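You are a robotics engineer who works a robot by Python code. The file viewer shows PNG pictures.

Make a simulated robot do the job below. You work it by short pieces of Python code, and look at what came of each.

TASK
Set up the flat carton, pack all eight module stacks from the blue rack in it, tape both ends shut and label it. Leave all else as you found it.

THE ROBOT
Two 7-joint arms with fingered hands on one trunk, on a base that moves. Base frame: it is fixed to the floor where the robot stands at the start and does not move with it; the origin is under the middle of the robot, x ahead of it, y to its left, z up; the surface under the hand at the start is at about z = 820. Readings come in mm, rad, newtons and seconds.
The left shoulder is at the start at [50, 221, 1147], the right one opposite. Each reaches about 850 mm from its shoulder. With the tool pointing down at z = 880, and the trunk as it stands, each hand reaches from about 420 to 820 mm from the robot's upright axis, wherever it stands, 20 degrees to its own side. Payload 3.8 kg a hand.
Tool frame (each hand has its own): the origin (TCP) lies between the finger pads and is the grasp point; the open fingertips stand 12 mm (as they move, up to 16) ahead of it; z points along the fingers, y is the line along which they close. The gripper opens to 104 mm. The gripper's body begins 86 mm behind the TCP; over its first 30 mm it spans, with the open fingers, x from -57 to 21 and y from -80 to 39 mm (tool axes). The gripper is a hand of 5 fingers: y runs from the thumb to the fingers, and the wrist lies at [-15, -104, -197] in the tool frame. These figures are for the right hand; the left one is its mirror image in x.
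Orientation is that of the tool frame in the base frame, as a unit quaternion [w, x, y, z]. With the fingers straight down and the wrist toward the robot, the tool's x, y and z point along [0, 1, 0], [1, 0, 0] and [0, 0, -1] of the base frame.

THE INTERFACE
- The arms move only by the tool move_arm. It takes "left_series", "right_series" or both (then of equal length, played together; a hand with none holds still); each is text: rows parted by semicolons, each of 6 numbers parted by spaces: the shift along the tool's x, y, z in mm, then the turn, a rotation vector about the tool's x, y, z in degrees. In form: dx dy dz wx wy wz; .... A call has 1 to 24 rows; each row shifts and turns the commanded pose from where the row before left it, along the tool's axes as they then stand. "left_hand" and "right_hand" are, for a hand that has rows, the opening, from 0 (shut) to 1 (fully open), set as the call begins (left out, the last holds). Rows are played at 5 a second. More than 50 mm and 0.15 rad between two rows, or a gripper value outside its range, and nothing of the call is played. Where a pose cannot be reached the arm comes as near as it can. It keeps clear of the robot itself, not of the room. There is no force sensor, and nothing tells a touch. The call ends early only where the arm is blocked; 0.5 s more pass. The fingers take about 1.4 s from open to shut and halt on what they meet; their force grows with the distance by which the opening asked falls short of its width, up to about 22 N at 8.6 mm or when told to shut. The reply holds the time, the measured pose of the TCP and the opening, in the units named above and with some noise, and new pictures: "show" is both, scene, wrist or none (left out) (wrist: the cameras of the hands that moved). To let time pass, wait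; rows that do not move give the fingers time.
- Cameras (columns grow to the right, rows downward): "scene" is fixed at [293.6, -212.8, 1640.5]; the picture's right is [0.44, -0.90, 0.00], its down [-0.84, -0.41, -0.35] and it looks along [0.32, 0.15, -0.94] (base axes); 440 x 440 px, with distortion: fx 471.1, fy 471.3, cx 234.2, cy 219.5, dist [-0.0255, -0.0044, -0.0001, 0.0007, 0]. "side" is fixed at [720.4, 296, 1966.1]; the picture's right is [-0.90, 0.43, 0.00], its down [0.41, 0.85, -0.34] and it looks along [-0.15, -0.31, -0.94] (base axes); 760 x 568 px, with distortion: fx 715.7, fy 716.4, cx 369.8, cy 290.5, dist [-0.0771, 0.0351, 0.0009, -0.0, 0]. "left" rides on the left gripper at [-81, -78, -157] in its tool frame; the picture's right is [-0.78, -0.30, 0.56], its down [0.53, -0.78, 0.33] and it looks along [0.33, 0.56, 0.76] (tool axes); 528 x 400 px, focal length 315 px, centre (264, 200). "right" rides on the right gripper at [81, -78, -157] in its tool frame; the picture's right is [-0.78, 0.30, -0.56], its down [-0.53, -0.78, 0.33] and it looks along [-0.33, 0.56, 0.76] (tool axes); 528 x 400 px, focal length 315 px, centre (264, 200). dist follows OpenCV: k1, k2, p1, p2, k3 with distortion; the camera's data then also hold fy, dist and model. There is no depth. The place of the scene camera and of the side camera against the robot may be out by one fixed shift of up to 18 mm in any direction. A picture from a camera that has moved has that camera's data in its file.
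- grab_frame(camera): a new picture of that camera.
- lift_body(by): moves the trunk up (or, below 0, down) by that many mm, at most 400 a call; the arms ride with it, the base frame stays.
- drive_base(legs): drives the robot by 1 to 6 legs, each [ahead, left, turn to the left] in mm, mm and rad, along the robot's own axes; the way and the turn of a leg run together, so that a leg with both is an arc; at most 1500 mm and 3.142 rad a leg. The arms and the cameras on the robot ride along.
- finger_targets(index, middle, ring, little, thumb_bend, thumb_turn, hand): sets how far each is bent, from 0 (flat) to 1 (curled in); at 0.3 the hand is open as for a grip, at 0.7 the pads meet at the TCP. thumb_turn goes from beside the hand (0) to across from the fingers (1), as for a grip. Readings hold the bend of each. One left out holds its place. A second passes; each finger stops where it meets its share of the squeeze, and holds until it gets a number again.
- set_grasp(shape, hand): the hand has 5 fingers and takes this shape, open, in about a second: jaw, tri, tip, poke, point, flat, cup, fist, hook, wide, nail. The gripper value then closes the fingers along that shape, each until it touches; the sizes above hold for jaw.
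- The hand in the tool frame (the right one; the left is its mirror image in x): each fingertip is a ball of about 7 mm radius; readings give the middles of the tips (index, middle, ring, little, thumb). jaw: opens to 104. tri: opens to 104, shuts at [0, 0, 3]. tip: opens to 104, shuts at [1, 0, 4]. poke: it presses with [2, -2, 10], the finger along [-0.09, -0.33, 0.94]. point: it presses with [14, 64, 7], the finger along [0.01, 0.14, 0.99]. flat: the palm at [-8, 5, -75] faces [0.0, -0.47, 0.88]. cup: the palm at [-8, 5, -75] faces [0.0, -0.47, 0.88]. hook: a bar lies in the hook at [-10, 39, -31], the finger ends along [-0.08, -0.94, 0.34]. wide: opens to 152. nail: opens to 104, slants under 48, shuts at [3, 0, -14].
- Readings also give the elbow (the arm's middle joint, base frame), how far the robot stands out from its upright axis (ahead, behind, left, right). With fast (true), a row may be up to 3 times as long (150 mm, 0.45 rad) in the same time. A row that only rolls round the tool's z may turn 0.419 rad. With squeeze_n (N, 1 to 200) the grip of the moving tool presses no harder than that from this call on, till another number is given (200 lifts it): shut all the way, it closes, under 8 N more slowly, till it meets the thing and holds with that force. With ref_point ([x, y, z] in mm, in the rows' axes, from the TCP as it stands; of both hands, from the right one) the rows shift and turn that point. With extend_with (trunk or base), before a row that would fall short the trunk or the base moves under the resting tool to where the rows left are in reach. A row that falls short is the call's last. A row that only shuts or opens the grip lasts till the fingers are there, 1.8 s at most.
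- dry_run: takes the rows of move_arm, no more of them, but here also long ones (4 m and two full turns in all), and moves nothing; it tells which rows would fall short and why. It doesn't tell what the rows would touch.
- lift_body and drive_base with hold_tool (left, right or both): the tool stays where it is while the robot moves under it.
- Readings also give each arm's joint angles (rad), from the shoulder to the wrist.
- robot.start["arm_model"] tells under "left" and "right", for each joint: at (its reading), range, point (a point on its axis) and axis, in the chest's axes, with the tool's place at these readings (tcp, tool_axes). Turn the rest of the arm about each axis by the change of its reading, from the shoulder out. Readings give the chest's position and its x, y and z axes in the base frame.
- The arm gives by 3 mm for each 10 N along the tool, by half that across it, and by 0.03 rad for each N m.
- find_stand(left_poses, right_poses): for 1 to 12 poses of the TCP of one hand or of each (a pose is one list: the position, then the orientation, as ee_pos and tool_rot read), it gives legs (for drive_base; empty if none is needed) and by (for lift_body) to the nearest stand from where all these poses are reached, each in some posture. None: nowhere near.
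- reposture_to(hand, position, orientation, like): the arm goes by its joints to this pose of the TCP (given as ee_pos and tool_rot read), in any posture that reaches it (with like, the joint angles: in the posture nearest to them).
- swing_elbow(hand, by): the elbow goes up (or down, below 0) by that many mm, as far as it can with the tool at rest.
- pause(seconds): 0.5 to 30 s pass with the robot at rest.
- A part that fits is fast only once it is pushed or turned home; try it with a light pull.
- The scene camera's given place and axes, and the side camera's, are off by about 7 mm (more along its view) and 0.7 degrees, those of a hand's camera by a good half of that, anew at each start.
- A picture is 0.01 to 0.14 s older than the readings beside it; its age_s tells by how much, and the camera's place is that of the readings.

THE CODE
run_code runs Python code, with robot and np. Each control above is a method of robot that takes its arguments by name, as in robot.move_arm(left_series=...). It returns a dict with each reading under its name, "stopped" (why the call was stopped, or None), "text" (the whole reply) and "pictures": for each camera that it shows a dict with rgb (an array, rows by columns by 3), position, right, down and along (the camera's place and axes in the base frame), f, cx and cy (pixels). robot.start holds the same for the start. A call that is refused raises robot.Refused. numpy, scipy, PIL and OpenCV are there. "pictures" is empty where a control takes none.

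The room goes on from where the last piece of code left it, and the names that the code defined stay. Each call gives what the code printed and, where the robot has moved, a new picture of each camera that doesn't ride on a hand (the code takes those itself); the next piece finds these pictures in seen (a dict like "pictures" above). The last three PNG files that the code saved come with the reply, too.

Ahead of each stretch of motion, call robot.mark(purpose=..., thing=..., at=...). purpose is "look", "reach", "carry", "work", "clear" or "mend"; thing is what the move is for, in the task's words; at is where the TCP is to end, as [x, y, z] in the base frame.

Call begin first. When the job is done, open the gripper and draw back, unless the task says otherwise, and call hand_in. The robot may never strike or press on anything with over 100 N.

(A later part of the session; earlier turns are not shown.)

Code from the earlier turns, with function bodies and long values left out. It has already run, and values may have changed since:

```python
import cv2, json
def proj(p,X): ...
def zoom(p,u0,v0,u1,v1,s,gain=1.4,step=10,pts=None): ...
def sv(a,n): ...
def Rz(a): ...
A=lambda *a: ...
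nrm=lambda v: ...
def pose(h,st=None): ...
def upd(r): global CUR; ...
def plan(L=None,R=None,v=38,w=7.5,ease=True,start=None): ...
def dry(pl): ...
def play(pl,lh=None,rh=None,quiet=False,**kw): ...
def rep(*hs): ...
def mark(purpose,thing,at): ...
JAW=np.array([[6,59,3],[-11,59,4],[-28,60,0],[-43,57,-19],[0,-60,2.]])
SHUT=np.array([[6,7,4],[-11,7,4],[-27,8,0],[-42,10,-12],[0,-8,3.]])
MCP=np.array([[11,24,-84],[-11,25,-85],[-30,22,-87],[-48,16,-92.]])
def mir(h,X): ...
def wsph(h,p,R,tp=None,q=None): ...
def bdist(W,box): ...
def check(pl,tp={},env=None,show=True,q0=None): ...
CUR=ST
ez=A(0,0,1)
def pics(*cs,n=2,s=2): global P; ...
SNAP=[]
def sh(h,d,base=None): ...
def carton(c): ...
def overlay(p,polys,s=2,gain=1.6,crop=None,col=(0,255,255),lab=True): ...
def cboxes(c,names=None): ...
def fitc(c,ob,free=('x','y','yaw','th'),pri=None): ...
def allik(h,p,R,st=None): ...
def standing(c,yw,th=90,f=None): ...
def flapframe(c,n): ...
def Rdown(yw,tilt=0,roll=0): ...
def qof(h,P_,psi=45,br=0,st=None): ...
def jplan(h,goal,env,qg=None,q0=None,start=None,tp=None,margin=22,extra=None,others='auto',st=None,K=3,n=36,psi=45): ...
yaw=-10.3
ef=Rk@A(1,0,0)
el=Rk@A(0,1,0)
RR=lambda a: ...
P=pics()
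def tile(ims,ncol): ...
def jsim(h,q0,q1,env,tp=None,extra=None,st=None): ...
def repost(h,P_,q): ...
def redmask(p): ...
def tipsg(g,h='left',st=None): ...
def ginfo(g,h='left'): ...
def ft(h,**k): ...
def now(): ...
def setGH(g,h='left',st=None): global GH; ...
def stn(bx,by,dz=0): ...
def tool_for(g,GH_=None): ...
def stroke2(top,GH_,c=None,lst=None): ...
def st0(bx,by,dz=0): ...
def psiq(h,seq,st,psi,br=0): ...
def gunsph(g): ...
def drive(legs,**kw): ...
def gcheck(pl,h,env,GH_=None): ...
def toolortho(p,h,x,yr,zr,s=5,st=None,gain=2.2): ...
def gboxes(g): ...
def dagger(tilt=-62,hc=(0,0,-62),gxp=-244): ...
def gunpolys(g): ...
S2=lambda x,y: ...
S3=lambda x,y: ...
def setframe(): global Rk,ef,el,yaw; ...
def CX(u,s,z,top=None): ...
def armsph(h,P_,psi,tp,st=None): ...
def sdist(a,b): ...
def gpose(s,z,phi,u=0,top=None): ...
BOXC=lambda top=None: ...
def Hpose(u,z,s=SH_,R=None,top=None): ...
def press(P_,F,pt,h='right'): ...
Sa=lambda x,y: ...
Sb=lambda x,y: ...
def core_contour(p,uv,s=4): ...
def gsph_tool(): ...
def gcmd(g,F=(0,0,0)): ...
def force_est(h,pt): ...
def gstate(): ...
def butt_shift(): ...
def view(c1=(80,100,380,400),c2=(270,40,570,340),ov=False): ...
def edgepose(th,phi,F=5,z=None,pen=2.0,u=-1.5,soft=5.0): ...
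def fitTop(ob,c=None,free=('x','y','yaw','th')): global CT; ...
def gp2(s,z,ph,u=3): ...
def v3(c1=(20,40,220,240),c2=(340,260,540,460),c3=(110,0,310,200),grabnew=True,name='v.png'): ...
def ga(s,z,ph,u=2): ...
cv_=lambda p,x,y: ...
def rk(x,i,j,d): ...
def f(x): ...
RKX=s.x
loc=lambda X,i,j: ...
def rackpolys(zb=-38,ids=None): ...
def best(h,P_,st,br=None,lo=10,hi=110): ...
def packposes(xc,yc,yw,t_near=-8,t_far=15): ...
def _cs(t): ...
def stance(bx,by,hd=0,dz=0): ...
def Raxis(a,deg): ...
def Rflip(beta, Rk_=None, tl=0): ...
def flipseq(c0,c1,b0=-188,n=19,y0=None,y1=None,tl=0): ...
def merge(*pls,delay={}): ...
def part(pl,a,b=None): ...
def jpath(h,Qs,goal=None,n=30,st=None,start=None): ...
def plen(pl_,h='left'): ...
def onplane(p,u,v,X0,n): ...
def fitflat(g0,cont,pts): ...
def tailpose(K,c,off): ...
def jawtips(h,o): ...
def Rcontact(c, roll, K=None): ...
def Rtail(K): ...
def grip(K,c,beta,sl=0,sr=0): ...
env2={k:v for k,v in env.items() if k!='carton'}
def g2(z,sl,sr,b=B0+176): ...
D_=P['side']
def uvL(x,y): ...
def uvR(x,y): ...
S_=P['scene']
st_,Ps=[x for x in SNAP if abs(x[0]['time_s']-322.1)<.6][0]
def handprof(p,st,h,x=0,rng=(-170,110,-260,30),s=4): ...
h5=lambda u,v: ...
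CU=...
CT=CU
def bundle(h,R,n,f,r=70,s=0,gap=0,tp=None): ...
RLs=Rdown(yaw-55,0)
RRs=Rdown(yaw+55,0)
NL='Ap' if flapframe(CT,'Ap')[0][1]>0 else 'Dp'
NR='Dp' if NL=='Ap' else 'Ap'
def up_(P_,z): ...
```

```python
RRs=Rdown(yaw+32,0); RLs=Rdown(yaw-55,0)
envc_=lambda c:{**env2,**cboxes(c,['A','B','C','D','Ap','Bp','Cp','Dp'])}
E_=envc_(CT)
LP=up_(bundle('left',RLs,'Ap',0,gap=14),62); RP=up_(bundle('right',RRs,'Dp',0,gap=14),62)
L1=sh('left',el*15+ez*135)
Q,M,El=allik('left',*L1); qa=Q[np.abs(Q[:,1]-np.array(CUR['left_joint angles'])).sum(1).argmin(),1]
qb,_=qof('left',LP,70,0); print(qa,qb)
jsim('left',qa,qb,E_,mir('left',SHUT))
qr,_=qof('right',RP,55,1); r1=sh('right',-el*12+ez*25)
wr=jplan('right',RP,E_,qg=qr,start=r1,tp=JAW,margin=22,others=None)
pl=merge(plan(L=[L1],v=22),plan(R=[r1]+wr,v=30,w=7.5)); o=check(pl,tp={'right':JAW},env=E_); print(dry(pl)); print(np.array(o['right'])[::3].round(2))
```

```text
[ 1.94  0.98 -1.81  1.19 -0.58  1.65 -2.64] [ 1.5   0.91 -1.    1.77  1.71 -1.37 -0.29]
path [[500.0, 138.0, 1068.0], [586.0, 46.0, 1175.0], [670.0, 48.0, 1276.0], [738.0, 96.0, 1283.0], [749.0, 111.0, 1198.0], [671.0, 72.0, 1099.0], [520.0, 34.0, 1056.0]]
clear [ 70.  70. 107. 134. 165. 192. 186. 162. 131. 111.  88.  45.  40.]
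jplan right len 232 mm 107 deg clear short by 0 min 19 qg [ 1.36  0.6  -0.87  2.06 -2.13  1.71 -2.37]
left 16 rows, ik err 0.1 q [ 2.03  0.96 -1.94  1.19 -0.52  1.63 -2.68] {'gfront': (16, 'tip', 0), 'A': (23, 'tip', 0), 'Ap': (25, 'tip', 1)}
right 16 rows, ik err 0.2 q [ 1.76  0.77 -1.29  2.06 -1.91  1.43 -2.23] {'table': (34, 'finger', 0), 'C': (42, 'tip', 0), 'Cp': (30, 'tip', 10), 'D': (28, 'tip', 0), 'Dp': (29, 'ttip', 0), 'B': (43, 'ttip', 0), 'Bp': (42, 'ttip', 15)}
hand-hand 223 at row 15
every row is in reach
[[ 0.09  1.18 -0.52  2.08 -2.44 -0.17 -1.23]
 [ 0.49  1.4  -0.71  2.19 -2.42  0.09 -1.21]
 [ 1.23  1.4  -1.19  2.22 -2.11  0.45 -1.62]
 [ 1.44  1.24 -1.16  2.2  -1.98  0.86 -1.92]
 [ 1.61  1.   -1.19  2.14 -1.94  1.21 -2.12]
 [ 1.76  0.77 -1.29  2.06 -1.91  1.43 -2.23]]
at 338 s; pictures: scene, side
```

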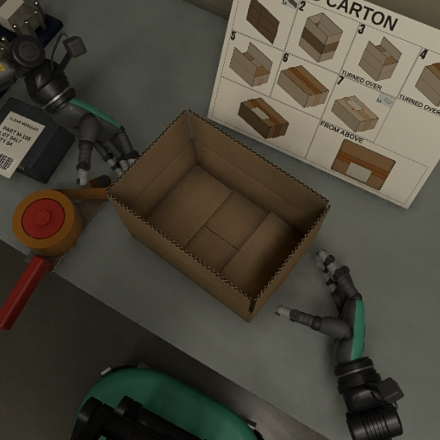

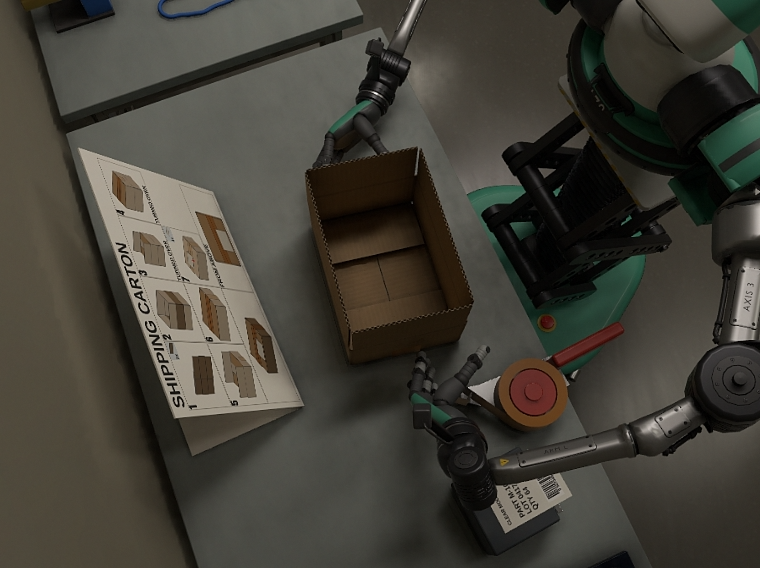

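```python
mark('reach','carton flaps',RP[0]); play(pl,lh=0.0,rh=0.0)
mark('reach','carton flaps',LP[0])
try: repost('left',LP,qb)
except robot.Refused as e: print('refused',e)
```

```text
left t=341.2 pos [ 499.6  137.4 1066.5] err [-0.62 -0.35 -1.12] rot err [ 0.12  0.11 -0.03] w 32.8 bend [0.32, 0.7, 0.71, 0.71, 0.63, 1.0] q [ 1.93  0.98 -1.77  1.2  -0.6   1.65 -2.62]
right t=341.2 pos [ 491.1 -153.5 1057.5] err [ 0.46 -1.28  1.75] rot err [-0.35  0.1  -0.11] w 5.0 bend [0.69, 0.71, 0.71, 0.32, 0.64, 1.0] q [ 1.55  0.7  -1.06  2.06 -2.01  1.58 -2.29]
left t=346.2 pos [ 520.6   35.2 1055.1] err [ 0.42  0.89 -0.74] rot err [ 0.02 -0.11  0.32] w 0.2 bend [0.64, 0.71, 0.71, 0.71, 0.7, 1.0] q [ 1.49  0.9  -0.98  1.77  1.7  -1.38 -0.29]
at 346 s; pictures: scene, side
```

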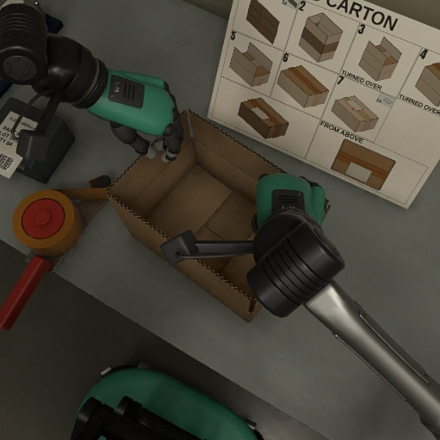

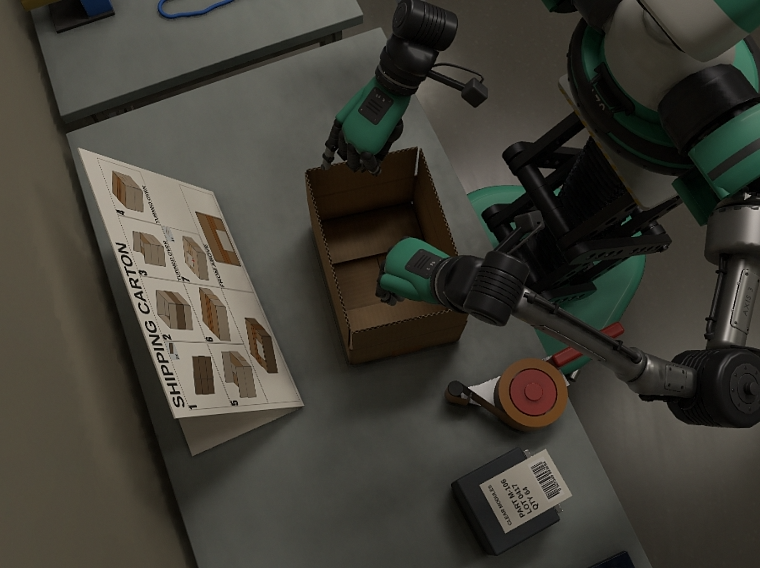

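```python
rep()
tl_,tr_=np.array(CUR['left_fingertips']),np.array(CUR['right_fingertips'])
def spl(nl,nr,fs,sl=0,sr=0,RL=RLs,RR_=RRs):
    return [bundle('left',RL,nl,f,gap=g,s=sl,tp=tl_) for f,g in fs],[bundle('right',RR_,nr,f,gap=g,s=sr,tp=tr_) for f,g in fs]
La,Ra=spl('Ap','Dp',[(0,10),(-8,0),(-32,0),(-58,0),(-48,6)])
Lb,Rb=spl('Cp','Bp',[(0,10),(-8,0),(-32,0),(-56,0),(-80,0),(-66,6)],sl=14,sr=-14)
LM=[up_(bundle('left',RLs,'Ap',-22,gap=12,tp=tl_),28),up_(Lb[0],45)]; LM[1]=(LM[1][0]-ef*18+el*22,LM[1][1])
RM=[up_(bundle('right',RRs,'Dp',-22,gap=12,tp=tr_),28),up_(Rb[0],45)]; RM[1]=(RM[1][0]+ef*18-el*22,RM[1][1])
pa_=plan(L=La,R=Ra,v=[26,14,18,18,16]); check(pa_,env=E_)
pb_=plan(L=LM+Lb,R=RM+Rb,v=[28,28,24,14,18,18,18,16],start={'left':La[-1],'right':Ra[-1]})
Cs_=dict(CT); Cs_['f']={**CT['f'],'Ap':-32,'Dp':-32}; check(pb_,env=envc_(Cs_))
for k in range(len(pb_['left'])):
    a,Na=wsph('left',*pb_['left'][k]); b,Nb=wsph('right',*pb_['right'][k]); d,i,j=sdist(a,b); print(k,round(d),Na[i],Nb[j],end='; ')
print(dry({h:pa_[h]+pb_[h] for h in pa_}))
```

```text
left t=346.2 pos [ 520.6   35.2 1055.1] err [ 0.42  0.89 -0.74] rot err [ 0.02 -0.11  0.32] w 0.2 bend [0.64, 0.71, 0.71, 0.71, 0.7, 1.0] q [ 1.49  0.9  -0.98  1.77  1.7  -1.38 -0.29]
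right t=346.2 pos [ 491.1 -152.7 1056.3] err [ 0.46 -0.48  0.55] rot err [-0.25  0.03 -0.11] w 0.0 bend [0.7, 0.71, 0.71, 0.33, 0.73, 1.0] q [ 1.53  0.69 -1.05  2.06 -2.02  1.59 -2.29]
left 11 rows, ik err 0.3 q [ 1.31  1.04 -0.97  1.72  1.73 -1.29 -0.53] {'Ap': (-11, 'ttip', 4)}
right 11 rows, ik err 0.3 q [ 1.28  0.99 -0.99  2.23 -2.08  1.41 -2.39] {'Cp': (17, 'tip', 3), 'Dp': (-6, 'ttip', 5)}
hand-hand 118 at row 0
left 19 rows, ik err 0.2 q [ 1.51  0.34 -1.12  1.06  1.52 -1.24 -0.51] {'Cp': (-8, 'ttip', 11), 'Ap': (-4, 'tip', 0)}
right 19 rows, ik err 0.1 q [ 1.52  0.41 -1.37  2.31 -2.26  1.7  -1.75] {'Cp': (29, 'tip', 1), 'Dp': (-4, 'tip', 0), 'B': (41, 'tip', 16), 'Bp': (-9, 'ttip', 9)}
hand-hand 26 at row 7
0 247 finger finger; 1 210 finger finger; 2 162 finger finger; 3 113 finger finger; 4 71 finger finger; 5 46 finger finger; 6 28 finger tip; 7 26 finger tip; 8 26 cam palm; 9 37 cam palm; 10 52 cam palm; 11 70 cam palm; 12 91 cam palm; 13 111 cam palm; 14 128 cam palm; 15 142 cam palm; 16 148 cam palm; 17 138 cam palm; 18 133 cam palm; every row is in reach
at 346 s; pictures: scene, side
```

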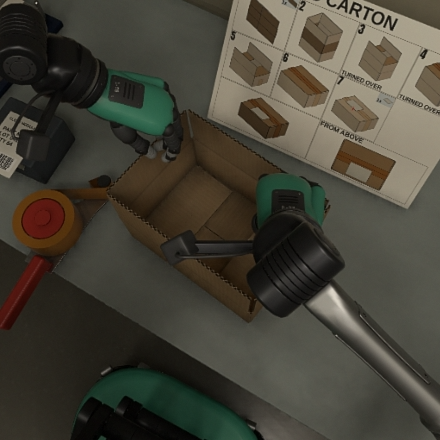

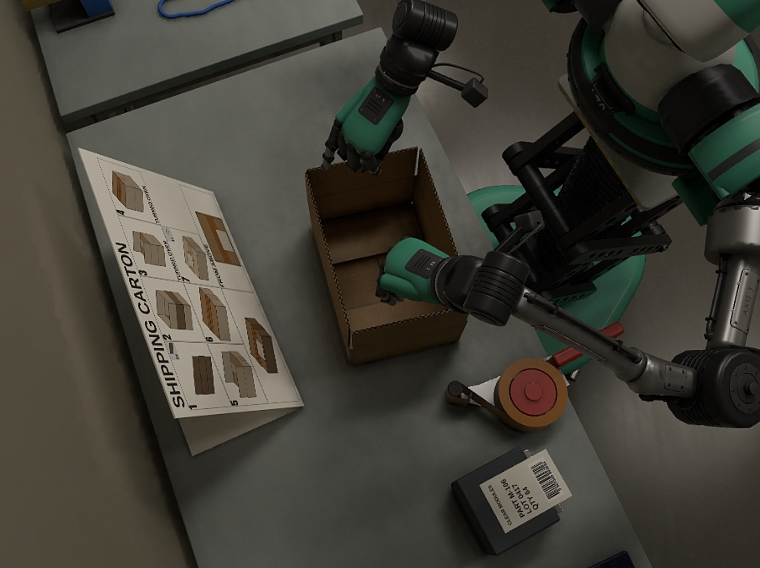

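```python
def spheres(h,tp=None):
    tp=mir(h,np.array(CUR[h+'_fingertips']) if tp is None else tp); S=[];N=[]
    for i in range(4):
        ch=tp[i]-MCP[i]; L=np.linalg.norm(ch); LL=103 if i<3 else 92; b=min(26,np.sqrt(max(0,LL*LL-L*L))*.47); n=nrm(A(0,ch[2],-ch[1]))
        for t in np.linspace(0,1,7): S.append([*(MCP[i]*(1-t)+tp[i]*t+n*b*np.sin(np.pi*t)**1.1),10-3*t*t]);N.append('tip' if t>.8 else 'finger')
    for t in np.linspace(0,1,7): S.append([*(A(0,-25,-88)*(1-t)+tp[4]*t),16-8.5*t**.7]);N.append('ttip' if t>.8 else 'thumb')
    for x in (4,-17,-38):
        for t in np.linspace(0,1,5): S.append([x,*(A(16,-88)*(1-t)+A(-50,-124)*t),19+4*t]);N.append('palm')
    S+=[[-15,-62,-143,36],[-15,-82,-168,34],[-15,-104,-197,52],[81,-80,-162,22],[50,-78,-160,10]];N+=['flange','flange','wrist','cam','cam']
    S=np.array(S); S[:,:3]=mir(h,S[:,:3]); return S,N
fs=[(0,6),(-8,0),(-32,0),(-56,0),(-80,0),(-66,6)]; ss=[24,22,14,8,5,5]
Lb=[bundle('left',RLs,'Cp',f,gap=g+3,s=s_,tp=tl_) for (f,g),s_ in zip(fs,ss)]; Rb=[bundle('right',RRs,'Bp',f,gap=g,s=-s_,tp=tr_) for (f,g),s_ in zip(fs,ss)]
LM[1]=(Lb[0][0]+ez*42-ef*6+el*30,RLs); RM[1]=(Rb[0][0]+ez*42+ef*6-el*30,RRs)
pb_=plan(L=LM+Lb,R=RM+Rb,v=[28,28,24,14,18,18,18,16],start={'left':La[-1],'right':Ra[-1]}); check(pb_,env=envc_(Cs_))
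for k in range(len(pb_['left'])):
    a,Na=wsph('left',*pb_['left'][k]); b,Nb=wsph('right',*pb_['right'][k]); d,i,j=sdist(a,b); print(k,round(d),Na[i],Nb[j],round(bdist(a,cboxes(CT)['Cp']).min()),round(bdist(b,cboxes(CT)['Bp']).min()),end='; ')
```

```text
left 18 rows, ik err 0.3 q [ 1.52  0.32 -1.12  1.07  1.51 -1.24 -0.49] {'Cp': (-9, 'tip', 8), 'Ap': (-3, 'tip', 0)}
right 18 rows, ik err 0.3 q [ 1.53  0.37 -1.37  2.28 -2.27  1.7  -1.75] {'Cp': (30, 'tip', 1), 'Dp': (-3, 'tip', 0), 'B': (40, 'tip', 15), 'Bp': (-9, 'tip', 15)}
hand-hand 41 at row 7
0 225 finger finger 51 77; 1 188 finger finger 53 77; 2 139 finger finger 52 71; 3 101 finger finger 45 54; 4 80 finger finger 35 36; 5 67 finger finger 26 21; 6 48 finger finger 15 10; 7 41 finger finger -1 3; 8 45 cam palm -9 -6; 9 54 cam palm -8 -8; 10 69 cam palm -9 -9; 11 86 cam finger -2 -7; 12 99 cam finger 11 -7; 13 113 cam finger 22 0; 14 124 cam finger 29 -8; 15 130 cam finger 32 -9; 16 121 cam finger 28 -6; 17 117 cam finger 26 -3;
at 346 s; pictures: none, as the robot has not moved
```

```python
mark('work','carton flaps',La[-2][0]); play(pa_)
view((50,50,390,390),(240,70,580,410))
```

```text
left t=348.9 pos [534.8 103.2 988.5] err [1.   1.05 1.91] rot err [ 0.05 -0.22 -0.15] w 0.1 bend [0.71, 0.72, 0.71, 0.71, 0.71, 1.0] q [ 1.31  1.03 -0.95  1.72  1.72 -1.3  -0.53]
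right t=348.9 pos [ 476.  -221.8  987.1] err [-0.71  0.87  0.13] rot err [-0.03 -0.25 -0.11] w 0.0 bend [0.71, 0.71, 0.72, 0.4, 0.74, 1.0] q [ 1.34  1.   -1.06  2.23 -2.06  1.38 -2.37]
butt [  -28.3    34.  -3731.3] right tips [[-14.0, -153.0, 58.0], [-1.0, -169.0, 58.0], [7.0, -183.0, 62.0], [54.0, -172.0, 76.0], [-4.0, -159.0, 62.0]]
at 349 s; pictures: scene, side
```

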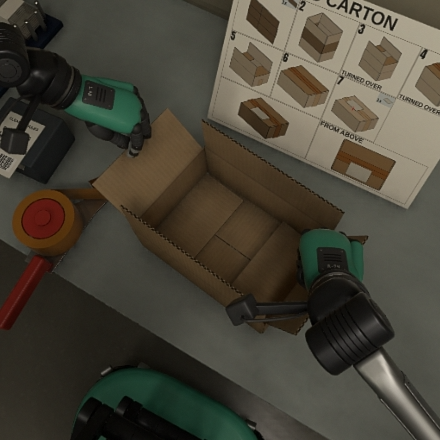

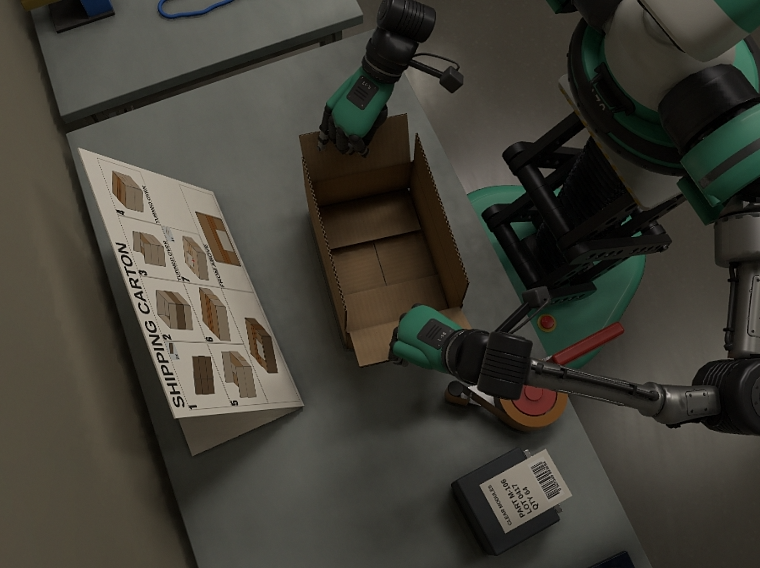

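```python
S_,D_=P['scene'],P['side']
def both(c=None,s=4,b1=(70,70,390,390),b2=(250,80,530,400),name='v.png'):
    pl_=carton(c) if c else {}
    sv(tile([overlay(P['scene'],pl_,s,1.8,b1),overlay(P['side'],pl_,s,1.8,b2)],2),name)
C1=dict(CT); C1['f']={**CT['f'],'Ap':-35,'Dp':-30}
C1=fitc(C1,[(S_,'Cp',3,202,119),(S_,'Cp',2,343,212),(S_,'Bp',2,120,206),(D_,'Cp',3,346,318),(D_,'Bp',3,416,132),(D_,'Bp',2,467,285),(S_,'Ap',2,93,181),(S_,'Ap',3,166,108),(D_,'Dp',2,299,135),(D_,'Dp',3,407,114)][:6],free=('x','y','yaw'))
print(carton(C1)['Ap'].round(),carton(C1)['Dp'].round())
both(C1,3)
```

```text
fit rms 2.67 t [505.29 -90.49 873.  ] th 88.1 {'x': -7.0, 'y': -25.9, 'yaw': -0.5}
[[445.  57. 921.]
 [614.  20. 921.]
 [625.  70. 995.]
 [456. 108. 995.]] [[ 566. -238.  921.]
 [ 397. -201.  921.]
 [ 387. -245.  999.]
 [ 556. -282.  999.]]
at 349 s; pictures: v.png
```

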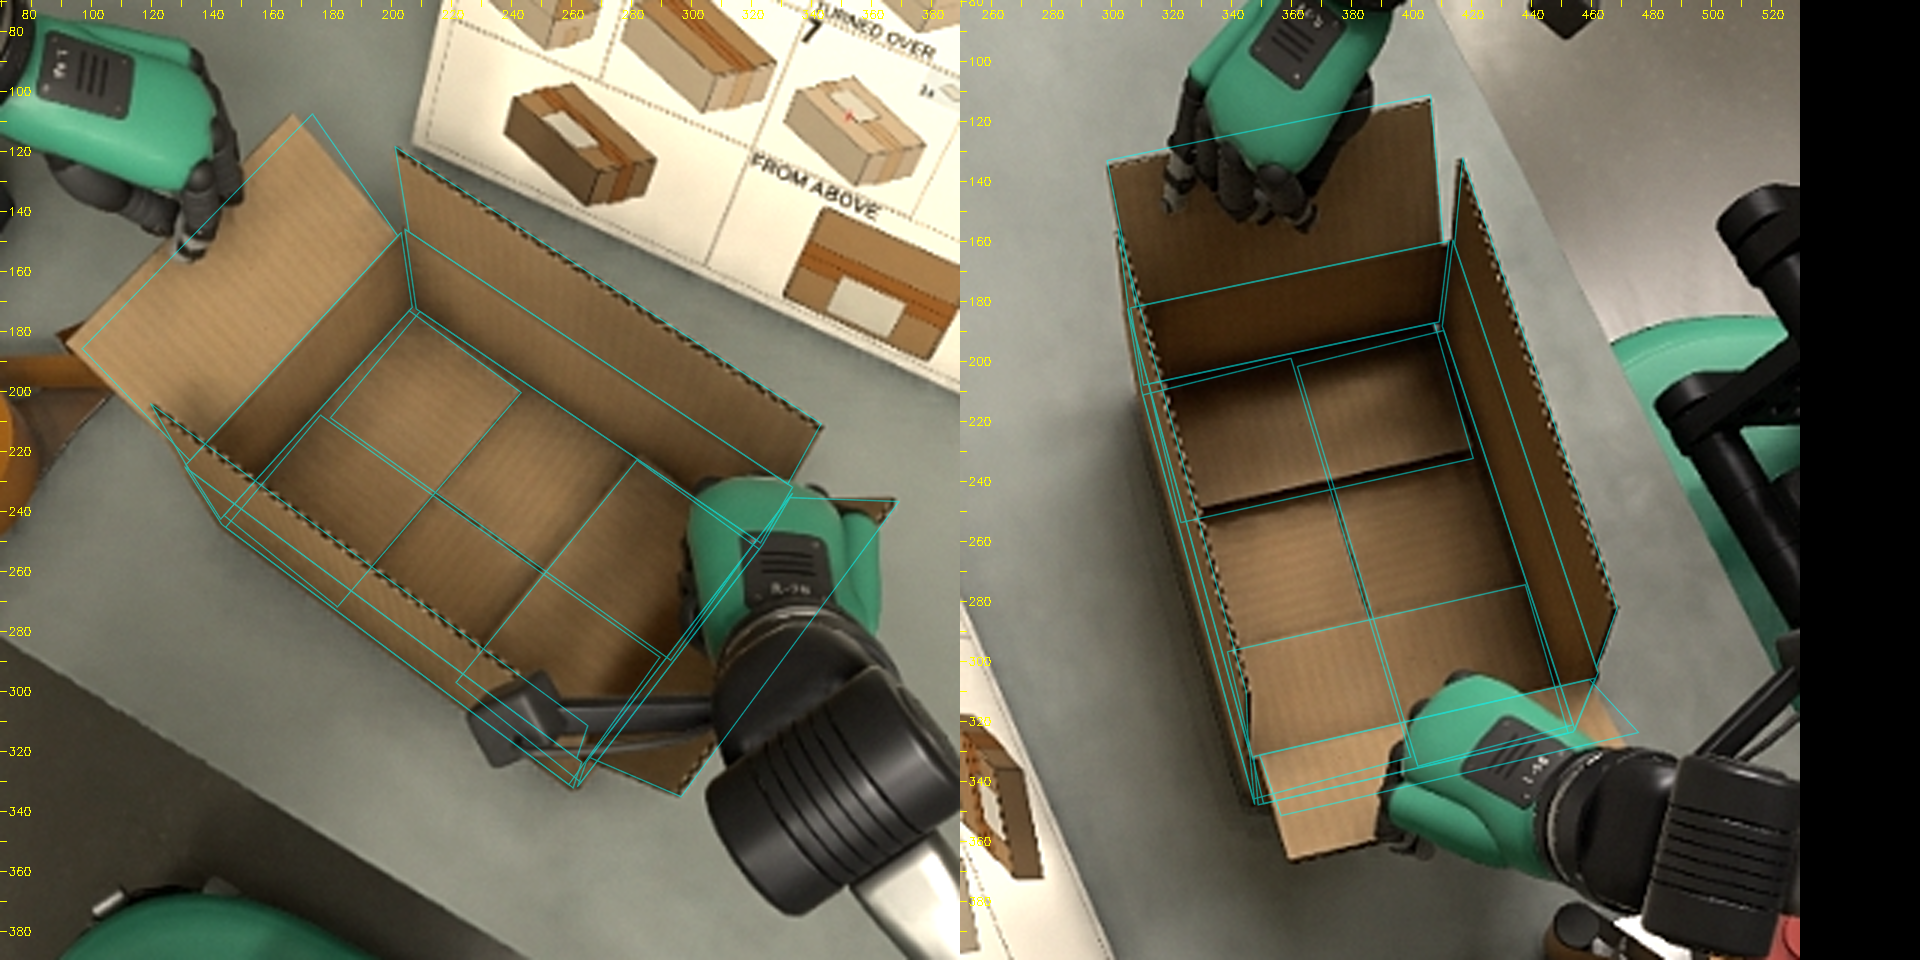

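View /workdir/runs/start0/v.png

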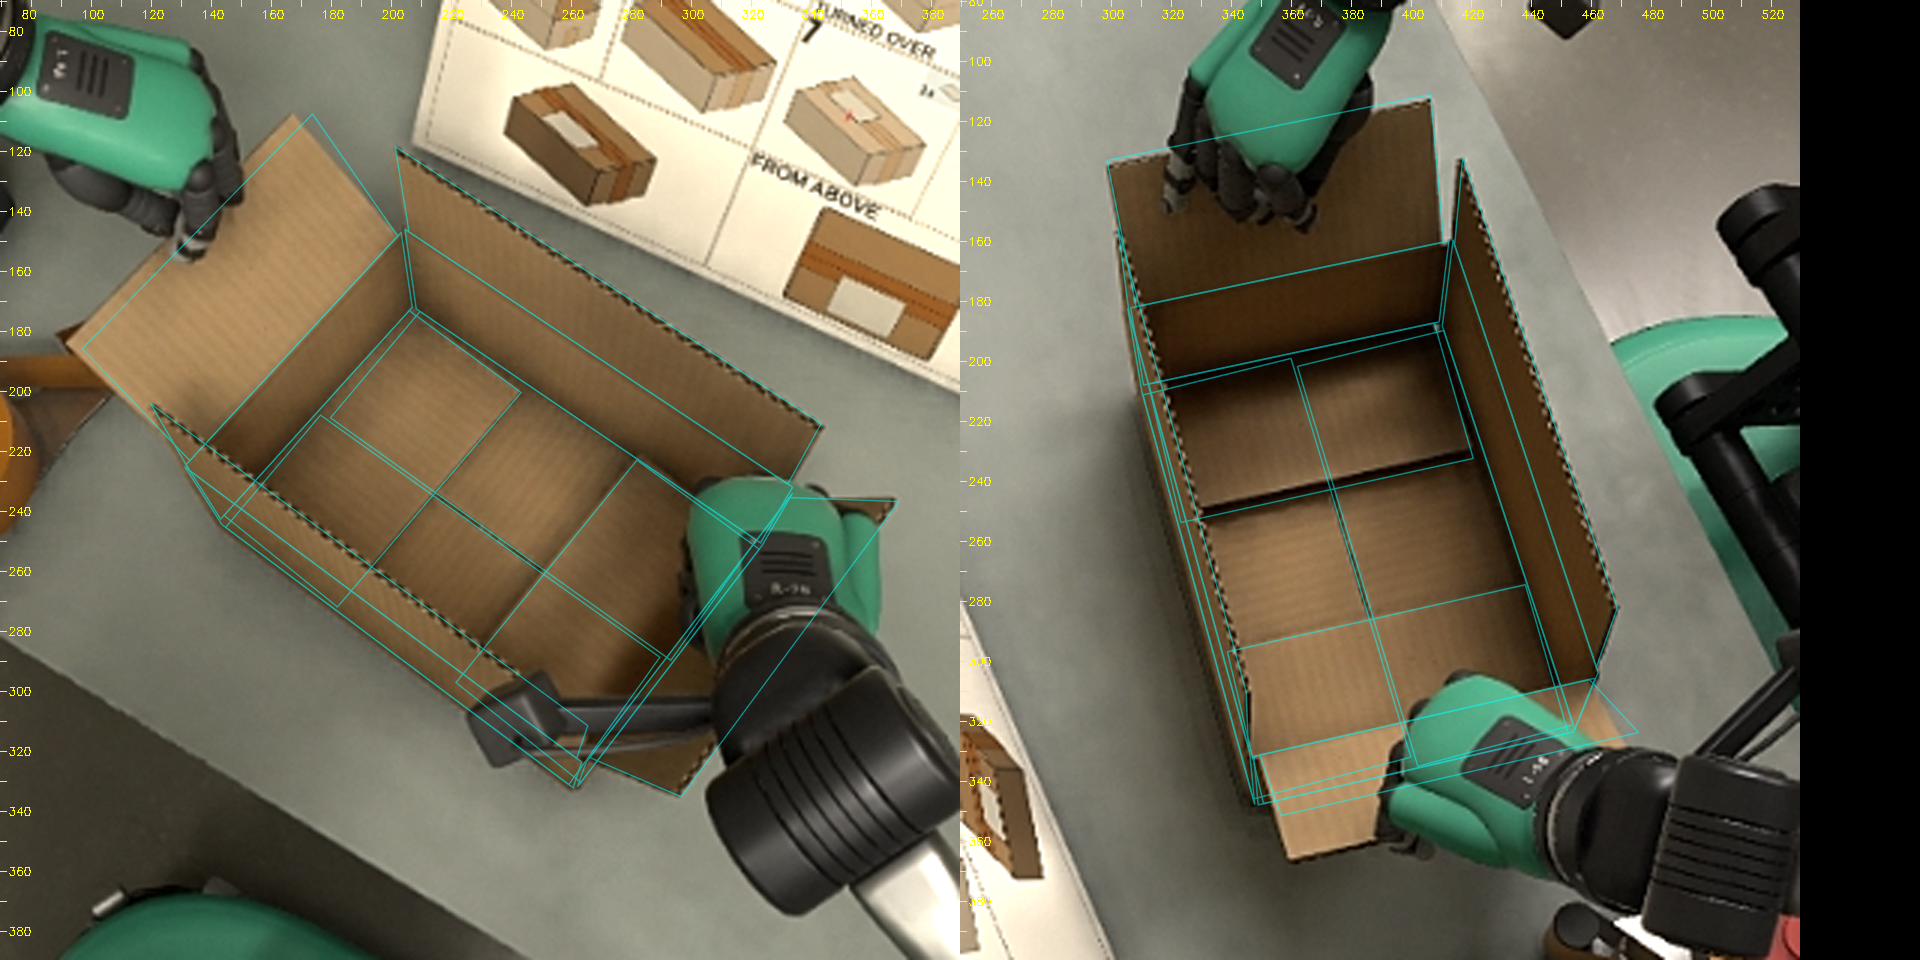

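```python
C1['f'].update(Ap=-52,Dp=-27); CT=C1; setframe()
tl_,tr_=np.array(CUR['left_fingertips']),np.array(CUR['right_fingertips'])
fl_=[(0,8),(-6,3),(-24,3),(-44,2),(-64,0),(-50,8)]; fr_=[(0,7),(-10,0),(-36,0),(-62,0),(-86,0),(-66,8)]; ss=[24,22,14,8,5,5]; dy=[0,0,10,22,32,32]
Lb=[sh('left',el*d,bundle('left',RLs,'Cp',f,r=60,gap=g,s=s_,tp=tl_)) for (f,g),s_,d in zip(fl_,ss,dy)]; Rb=[sh('right',el*d,bundle('right',RRs,'Bp',f,r=74,gap=g,s=-s_,tp=tr_)) for (f,g),s_,d in zip(fr_,ss,dy)]
LM=[sh('left',-el*50+ez*32),(Lb[0][0]+ez*48-ef*8+el*30,RLs)]; RM=[sh('right',el*28+ez*30),(Rb[0][0]+ez*40+ef*6-el*30,RRs)]
pb_=plan(L=LM+Lb,R=RM+Rb,v=[30,30,24,14,18,18,18,16]); check(pb_,env=envc_(CT)); d=dry(pb_); print(d)
for k in range(len(pb_['left'])):
    a,Na=wsph('left',*pb_['left'][k]); b,Nb=wsph('right',*pb_['right'][k]); dd,i,j=sdist(a,b); print(k,round(dd),round(bdist(a,cboxes(CT)['Cp']).min()),round(bdist(b,cboxes(CT)['Bp']).min()),end='; ')
assert 'every' in d
mark('work','carton flaps',Rb[-2][0]); play(pb_)
pics(); both(None,3)
```

```text
yaw -10.5 [505.29 -90.49 873.  ] {'Am': 90, 'Dm': 90, 'Bm': 90, 'Cm': 90, 'Bp': np.float64(0.9778605743269212), 'Cp': np.float64(1.0116169545885705), 'Ap': -52, 'Dp': -27} 88.1
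left 20 rows, ik err 0.3 q [ 1.49  0.42 -1.11  1.25  1.5  -1.25 -0.4 ] {'C': (43, 'tip', 16), 'Cp': (-10, 'finger', 11), 'Ap': (15, 'tip', 0)}
right 20 rows, ik err 0.1 q [ 1.59  0.35 -1.4   2.27 -2.23  1.68 -1.72] {'Cp': (18, 'tip', 0), 'Dp': (9, 'tip', 0), 'B': (29, 'tip', 16), 'Bp': (-10, 'finger', 15)}
hand-hand 29 at row 8
every row is in reach
0 227 62 73; 1 188 54 73; 2 144 46 66; 3 105 38 51; 4 81 31 35; 5 68 23 23; 6 48 11 14; 7 40 -5 7; 8 29 -9 3; 9 33 -9 -7; 10 43 -7 -5; 11 58 -10 -8; 12 74 -9 -9; 13 91 -4 -3; 14 108 7 -7; 15 124 14 -10; 16 138 20 -4; 17 127 17 -9; 18 113 12 -9; 19 106 9 -7; left t=353.6 pos [620.1 -79.1 982.2] err [-0.64 -0.54 -0.82] rot err [ 0.05 -0.22 -0.01] w 0.1 bend [0.71, 0.72, 0.73, 0.72, 0.72, 1.0] q [ 1.5   0.43 -1.13  1.26  1.51 -1.24 -0.4 ]
right t=353.6 pos [358.7 -28.7 977.6] err [-0.45 -0.64  1.5 ] rot err [-0.03 -0.25 -0.21] w 0.0 bend [0.71, 0.71, 0.72, 0.48, 0.75, 1.0] q [ 1.54  0.34 -1.36  2.27 -2.25  1.73 -1.74]
at 354 s; pictures: scene, side, v.png
```

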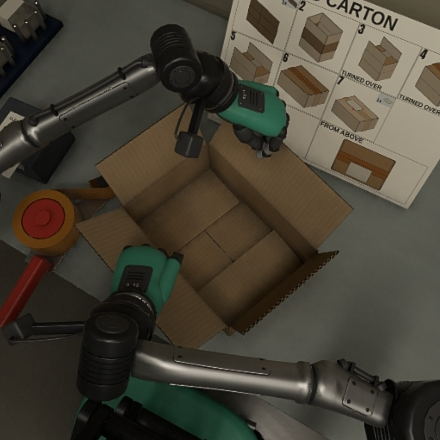

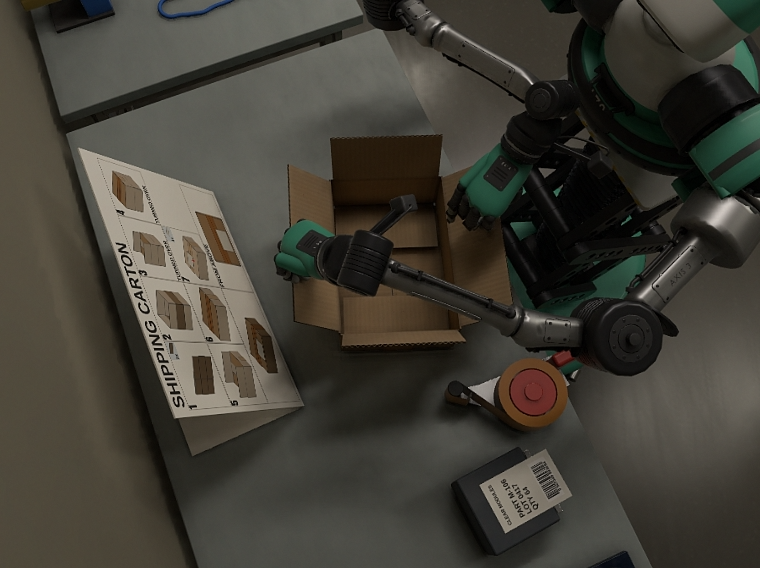

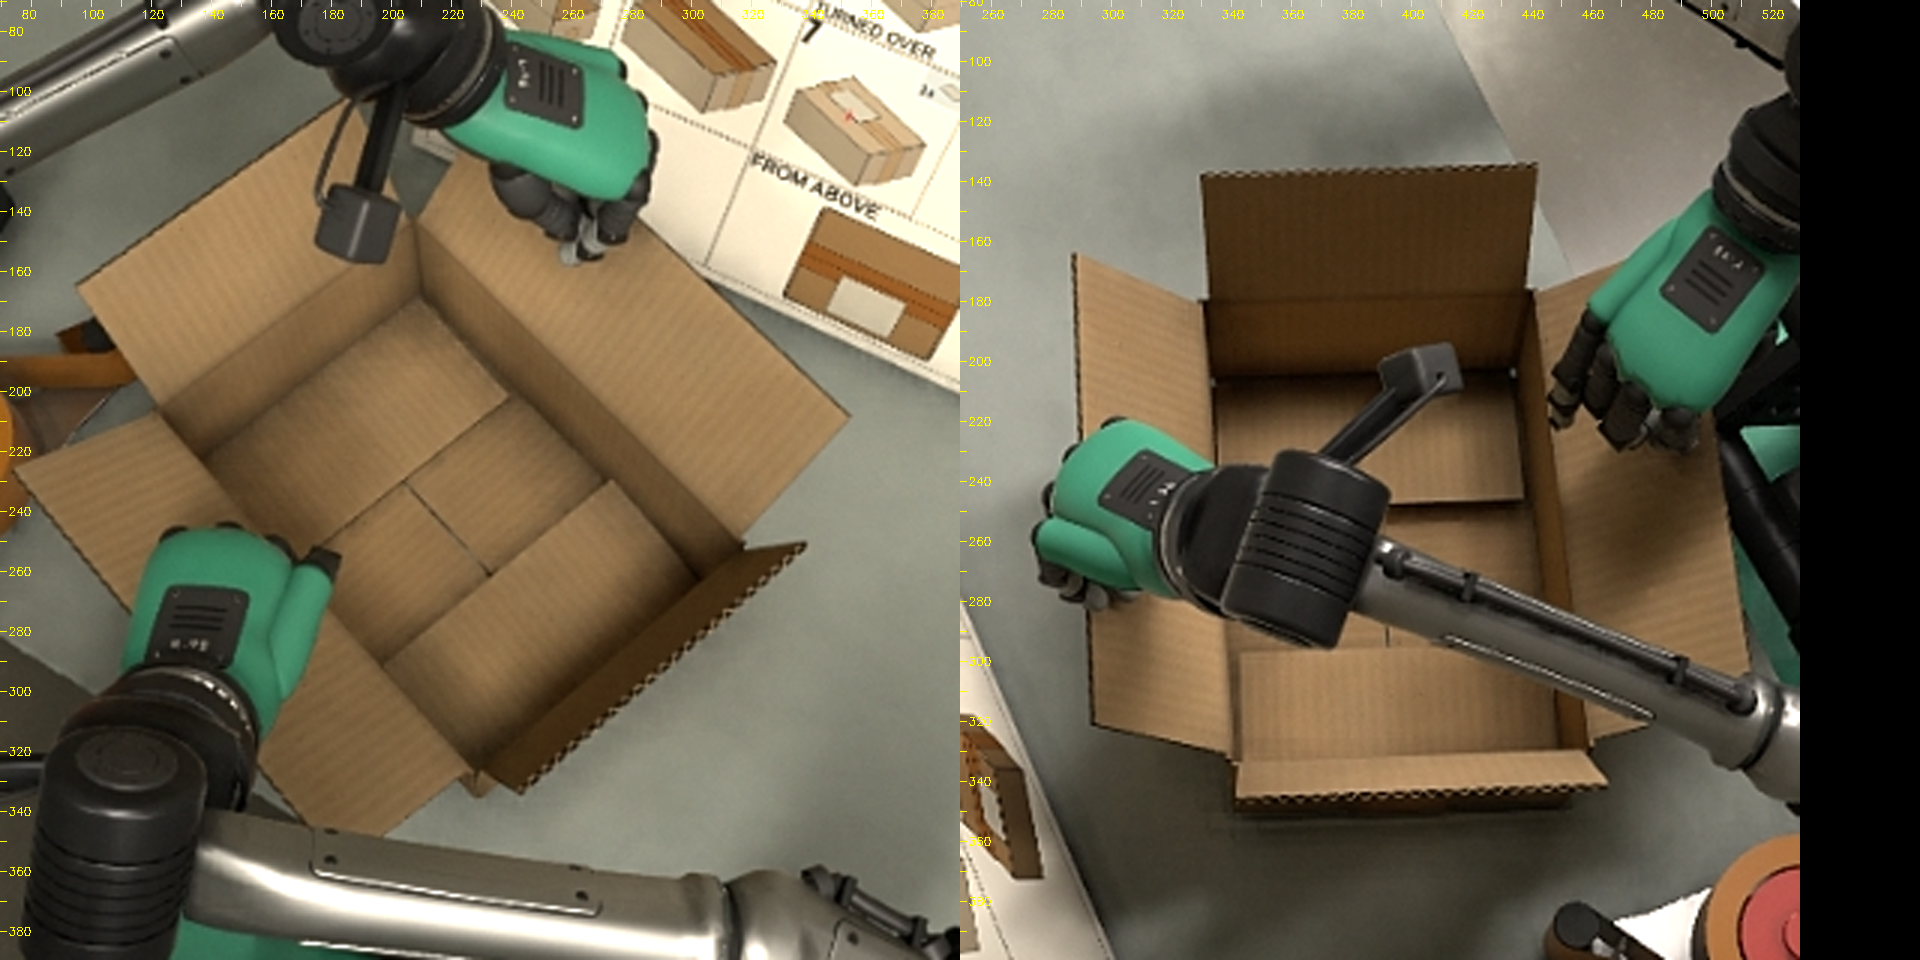

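```python
S_,D_=P['scene'],P['side']; k_=lambda u,v:(u-.5,v-.5)
C1=dict(CT); C1['f']={**CT['f'],'Ap':-35,'Dp':-25,'Bp':-55,'Cp':-40}
C1=fitc(C1,[(S_,'B',2,*k_(122.7,207)),(S_,'C',3,*k_(208,142.7)),(S_,'C',2,*k_(317.3,250.3)),(S_,'B',3,*k_(227.7,326.7)),(S_,'Ap',3,*k_(95,165.7)),(S_,'Bp',2,*k_(74,226.3)),(S_,'Cp',2,*k_(353.7,208.3)),(S_,'Dp',3,*k_(338.7,251.3)),(S_,'Dp',2,*k_(244,334)),
 (D_,'C',2,*k_(331.3,180)),(D_,'B',3,*k_(441.7,176.7)),(D_,'B',2,*k_(459.3,329.3)),(D_,'C',3,*k_(340.7,332.3)),(D_,'Dp',3,*k_(330,138.3)),(D_,'Dp',2,*k_(442.3,135)),(D_,'Cp',2,*k_(287.7,164.7)),(D_,'Cp',3,*k_(294,321)),(D_,'Ap',2,*k_(342.3,346.7)),(D_,'Ap',3,*k_(466,341.7))],free=('x','y','z','yaw','th','Ap','Bp','Cp','Dp'))
CT=C1; setframe()
def CF(u,s,z): return A(CT['t'][0],CT['t'][1],820)+ef*u+el*s+ez*z
PP=packposes(CT['t'][0],CT['t'][1],yaw,-5,15); res_=[]
for bx in (0,20,40):
    for by in (130,160,190,220):
      for hd in (-5,-12,-20,-28):
        for dz in (0,-50):
            st=stance(bx,by,hd,dz); m=[best('left',p,st,0) for p in PP]; res_.append((round(float(min(m)),2),bx,by,hd,dz,int(np.argmin(m))))
res_.sort(reverse=True); print(res_[:8],[r for r in res_ if r[4]==0 and r[1]<=20][:5])
```

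```text
fit rms 0.54 t [496.66 -68.38 870.61] th 87.8 {'x': -8.6, 'y': 22.1, 'z': -2.4, 'yaw': -11.1, 'th': -0.3, 'Ap': 8.3, 'Bp': -0.5, 'Cp': -4.7, 'Dp': 6.9}
yaw -21.6 [496.66 -68.38 870.61] {'Am': 90, 'Dm': 90, 'Bm': 90, 'Cm': 90, 'Bp': np.float64(-55.45073098438189), 'Cp': np.float64(-44.68744647237786), 'Ap': np.float64(-26.691815528396575), 'Dp': np.float64(-18.094537719033838)} 87.8
[(0.24, 20, 160, -20, 0, 0), (0.23, 40, 130, -20, 0, 7), (0.23, 40, 130, -28, 0, 1), (0.23, 20, 160, -28, 0, 0), (0.23, 20, 130, -20, -50, 12), (0.23, 0, 160, -20, -50, 0), (0.22, 40, 130, -12, -50, 12), (0.21, 40, 160, -12, 0, 0)] [(0.24, 20, 160, -20, 0, 0), (0.23, 20, 160, -28, 0, 0), (0.21, 0, 190, -20, 0, 0), (0.19, 20, 190, -12, 0, 0), (0.19, 0, 190, -28, 0, 0)]
at 354 s; pictures: none, as the robot has not moved
```

```python
B0_=A(*CUR['robot x, y, heading']); BP=A(15,165,np.radians(-20))
def unride(P_,b0,b1):
    R=Rz(np.degrees(b0[2]-b1[2])); return (A(b0[0],b0[1],0)+R@(P_[0]-A(b1[0],b1[1],0)),R@P_[1])
def arcleg(b0,b1):
    d=Rz(-np.degrees(b0[2]))@A(b1[0]-b0[0],b1[1]-b0[1],0); th=b1[2]-b0[2]
    V=np.array([[np.sin(th),-(1-np.cos(th))],[1-np.cos(th),np.sin(th)]])/th if abs(th)>1e-4 else np.eye(2)
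    v=np.linalg.solve(V,d[:2]); return [float(v[0]),float(v[1]),float(th)],d
print(arcleg(B0_,BP))
TN,TF=-5,15
def pickpose(i,j,z=-9,ds=-2): return (rk(RKX,i,j,(0,ds,z)),Rdown(RKX[3],TN if i<2 else TF))
LH=unride(up_(pickpose(0,0),135),B0_,BP); print(LH[0])
RREST=(A(10+345,-103-330,1070),Rdown(5,10)); 
E_=envc_(CT)
l1=sh('left',ez*55-ef*25); r1=sh('right',ez*55+ef*5)
wl=jplan('left',LH,E_,qg=qof('left',LH,45,0)[0],start=l1,margin=30,others=None)
pl=merge(plan(L=[l1]+wl,v=42,w=8),plan(R=[r1,(r1[0]*.55+RREST[0]*.45+A(10,0,30),Rdown(yaw+32,4)),RREST],v=36))
check(pl,env=E_); print(dry(pl)); print([w[0].round().tolist() for w in wl])
for t in np.linspace(0,1,5):
    b=B0_*(1-t)+BP*t; o={}
    for h,X in (('left',LH),('right',RREST)):
        W,N=wsph(h,*unride(X,b,B0_)); o[h]=(unride(X,b,B0_)[0].round().tolist(),{n:round(bdist(W,bb).min()) for n,bb in E_.items() if bdist(W,bb).min()<80})
    print(o)
```

```text
([-41.990818224171164, 266.12230950482217, -0.3500658503988659], array([  4.97, 268.  ,   0.  ]))
[ 264.93  409.97 1010.61]
jplan left len 615 mm 89 deg clear short by 0 min 0 qg [-0.94  0.76  1.6   2.29  1.44 -1.53  0.17]
left 17 rows, ik err 0.0 q [ 1.56  2.46 -1.27  2.29  1.7  -1.09  0.17] {'Cp': (24, 'tip', 0)}
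right 17 rows, ik err 75.1 q [-0.13  0.94  1.    2.47 -1.8   1.69 -2.76] {'Bp': (21, 'tip', 0)}
hand-hand 85 at row 2
right hand would fall short: row 7, 8, 9, 10, 11, 12, 13, 14 (row 7: joint 4 at its end (1 is at the shoulder); short by 13.0 mm and 0.017 rad; the last pose is in reach with the trunk moved by -100.0 mm; with extend_with the robot looks for a place from which the rows are in reach)
[[554.0, 1.0, 1060.0], [507.0, 72.0, 1074.0], [458.0, 143.0, 1072.0], [411.0, 213.0, 1057.0], [365.0, 281.0, 1037.0], [317.0, 347.0, 1020.0], [265.0, 410.0, 1011.0]]
{'left': ([265.0, 410.0, 1011.0], {}), 'right': ([355.0, -433.0, 1070.0], {})}
{'left': ([310.0, 453.0, 1011.0], {}), 'right': ([326.0, -395.0, 1070.0], {})}
{'left': ([353.0, 492.0, 1011.0], {}), 'right': ([295.0, -354.0, 1070.0], {})}
{'left': ([393.0, 527.0, 1011.0], {}), 'right': ([261.0, -310.0, 1070.0], {})}
{'left': ([430.0, 560.0, 1011.0], {}), 'right': ([226.0, -263.0, 1070.0], {})}
at 354 s; pictures: scene, side
```

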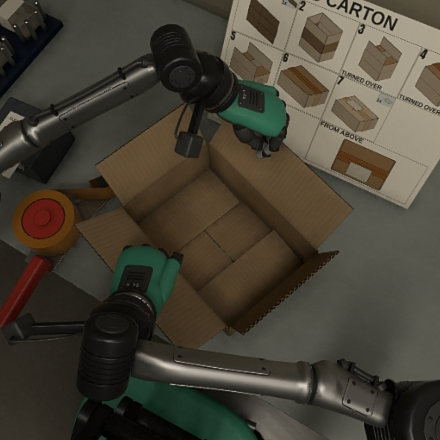

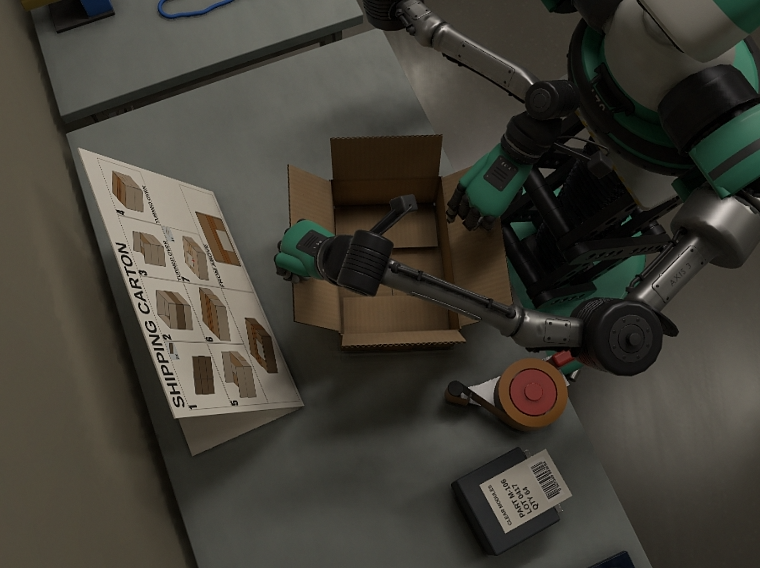

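```python
BP=A(15,165,np.radians(-18)); LH=unride(up_(pickpose(0,0),135),B0_,BP)
RREST=(A(10+435,-103-330,1055),Rdown(5,8))
wl=jplan('left',LH,E_,qg=qof('left',LH,70,0)[0],start=l1,margin=30,others=None)
pl=merge(plan(L=[l1]+wl,v=42,w=8),plan(R=[r1,(A(405,-200,1062),Rdown(12,4)),RREST],v=36))
check(pl,env=E_); d=dry(pl); print(d,[w[0].round().tolist() for w in wl])
if 'every' in d:
    mark('clear','carton flaps',LH[0]); play(pl,lh=.75,rh=.6)
    r=upd(robot.set_grasp(shape='tri',hand='left')); rep('left'); print(CUR['left_fingertips'])
    mark('reach','module stack',up_(pickpose(0,0),135)[0]); drive([arcleg(B0_,BP)[0]])
    pics(); sv(overlay(P['left'],rackpolys(-36),3,1.8),'v.png'); print(CUR['left_fingertips'],CUR['left_elbow'])
```

```text
jplan left len 597 mm 87 deg clear short by 0 min 0 qg [-0.9   0.82  1.55  2.29  1.42 -1.54  0.19]
left 17 rows, ik err 0.0 q [ 1.48  2.41 -1.23  2.29  1.72 -1.05  0.19] {'Cp': (24, 'tip', 0)}
right 17 rows, ik err 4.2 q [ 0.76  2.05 -0.46  2.33 -1.56  0.75 -2.54] {'Bp': (19, 'tip', 0)}
hand-hand 84 at row 2
every row is in reach [[557.0, -1.0, 1059.0], [512.0, 69.0, 1074.0], [465.0, 139.0, 1072.0], [420.0, 208.0, 1057.0], [376.0, 275.0, 1038.0], [331.0, 339.0, 1021.0], [283.0, 401.0, 1011.0]]
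left t=358.4 pos [ 282.6  401.  1009.9] err [-0.08  0.23 -0.71] rot err [-0.16 -0.12  0.05] w 78.2 bend [0.4, 0.4, 0.4, 0.4, 0.41, 0.99] q [ 1.36  2.45 -1.19  2.29  1.79 -0.95  0.17]
right t=358.4 pos [ 444.2 -433.  1056. ] err [-0.8  0.   1. ] rot err [ 0.23 -0.02 -0.11] w 62.3 bend [0.46, 0.46, 0.46, 0.45, 0.46, 1.0] q [ 1.48  1.78 -1.03  2.33 -1.71  1.07 -2.57]
left t=359.3 pos [ 282.6  400.7 1010.1] err [-0.08 -0.07 -0.51] rot err [-0.16 -0.12 -0.04] w 98.3 bend [0.31, 0.3, 0.93, 0.92, 0.33, 0.98] q [ 1.36  2.45 -1.18  2.29  1.79 -0.95  0.17]
[[-7.9, 56.9, 4.6], [8.4, 57.2, 3.7], [25.5, -6.5, -52.5], [35.9, -9.6, -55.5], [-0.7, -58.6, 2.0]]
None ['trunk travel left (down, up): [-224.0, 232.0]', 'robot x, y, heading: [15.5, 172.8, -0.313]', 'stands out: [496.0, 390.0, 570.0, 581.0]', 'chest position: [29.4, 169.8, 1150.6]', 'chest axes: [[0.9417, -0.3049, -0.142], [0.3079, 0.9514, -0.0008], [0.1353, -0.0429, 0.9899]]']
csync left [146.62 165.72  -0.6 ] 18.09
csync right [-118.89  156.14    2.03] 18.04
left t=362.0 pos [ 429.5  566.9 1010.3] err [0.2  0.42 0.28] rot err [0.02 0.1  0.01] w 102.8 bend [0.31, 0.3, 0.95, 0.96, 0.3, 0.97] q [ 1.36  2.45 -1.19  2.29  1.79 -0.95  0.17]
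right t=362.0 pos [ 325.8 -276.6 1058.2] err [-0.31  0.26  1.17] rot err [-0.07  0.02 -0.06] w 62.3 bend [0.46, 0.46, 0.46, 0.45, 0.46, 1.0] q [ 1.48  1.79 -1.03  2.33 -1.71  1.07 -2.58]
[[-7.9, 56.9, 4.6], [8.4, 57.2, 3.7], [25.8, -7.4, -56.0], [35.7, -8.3, -62.2], [-0.7, -58.6, 2.0]] [17.1, 623.1, 1229.2]
at 362 s; pictures: scene, side, v.png
```

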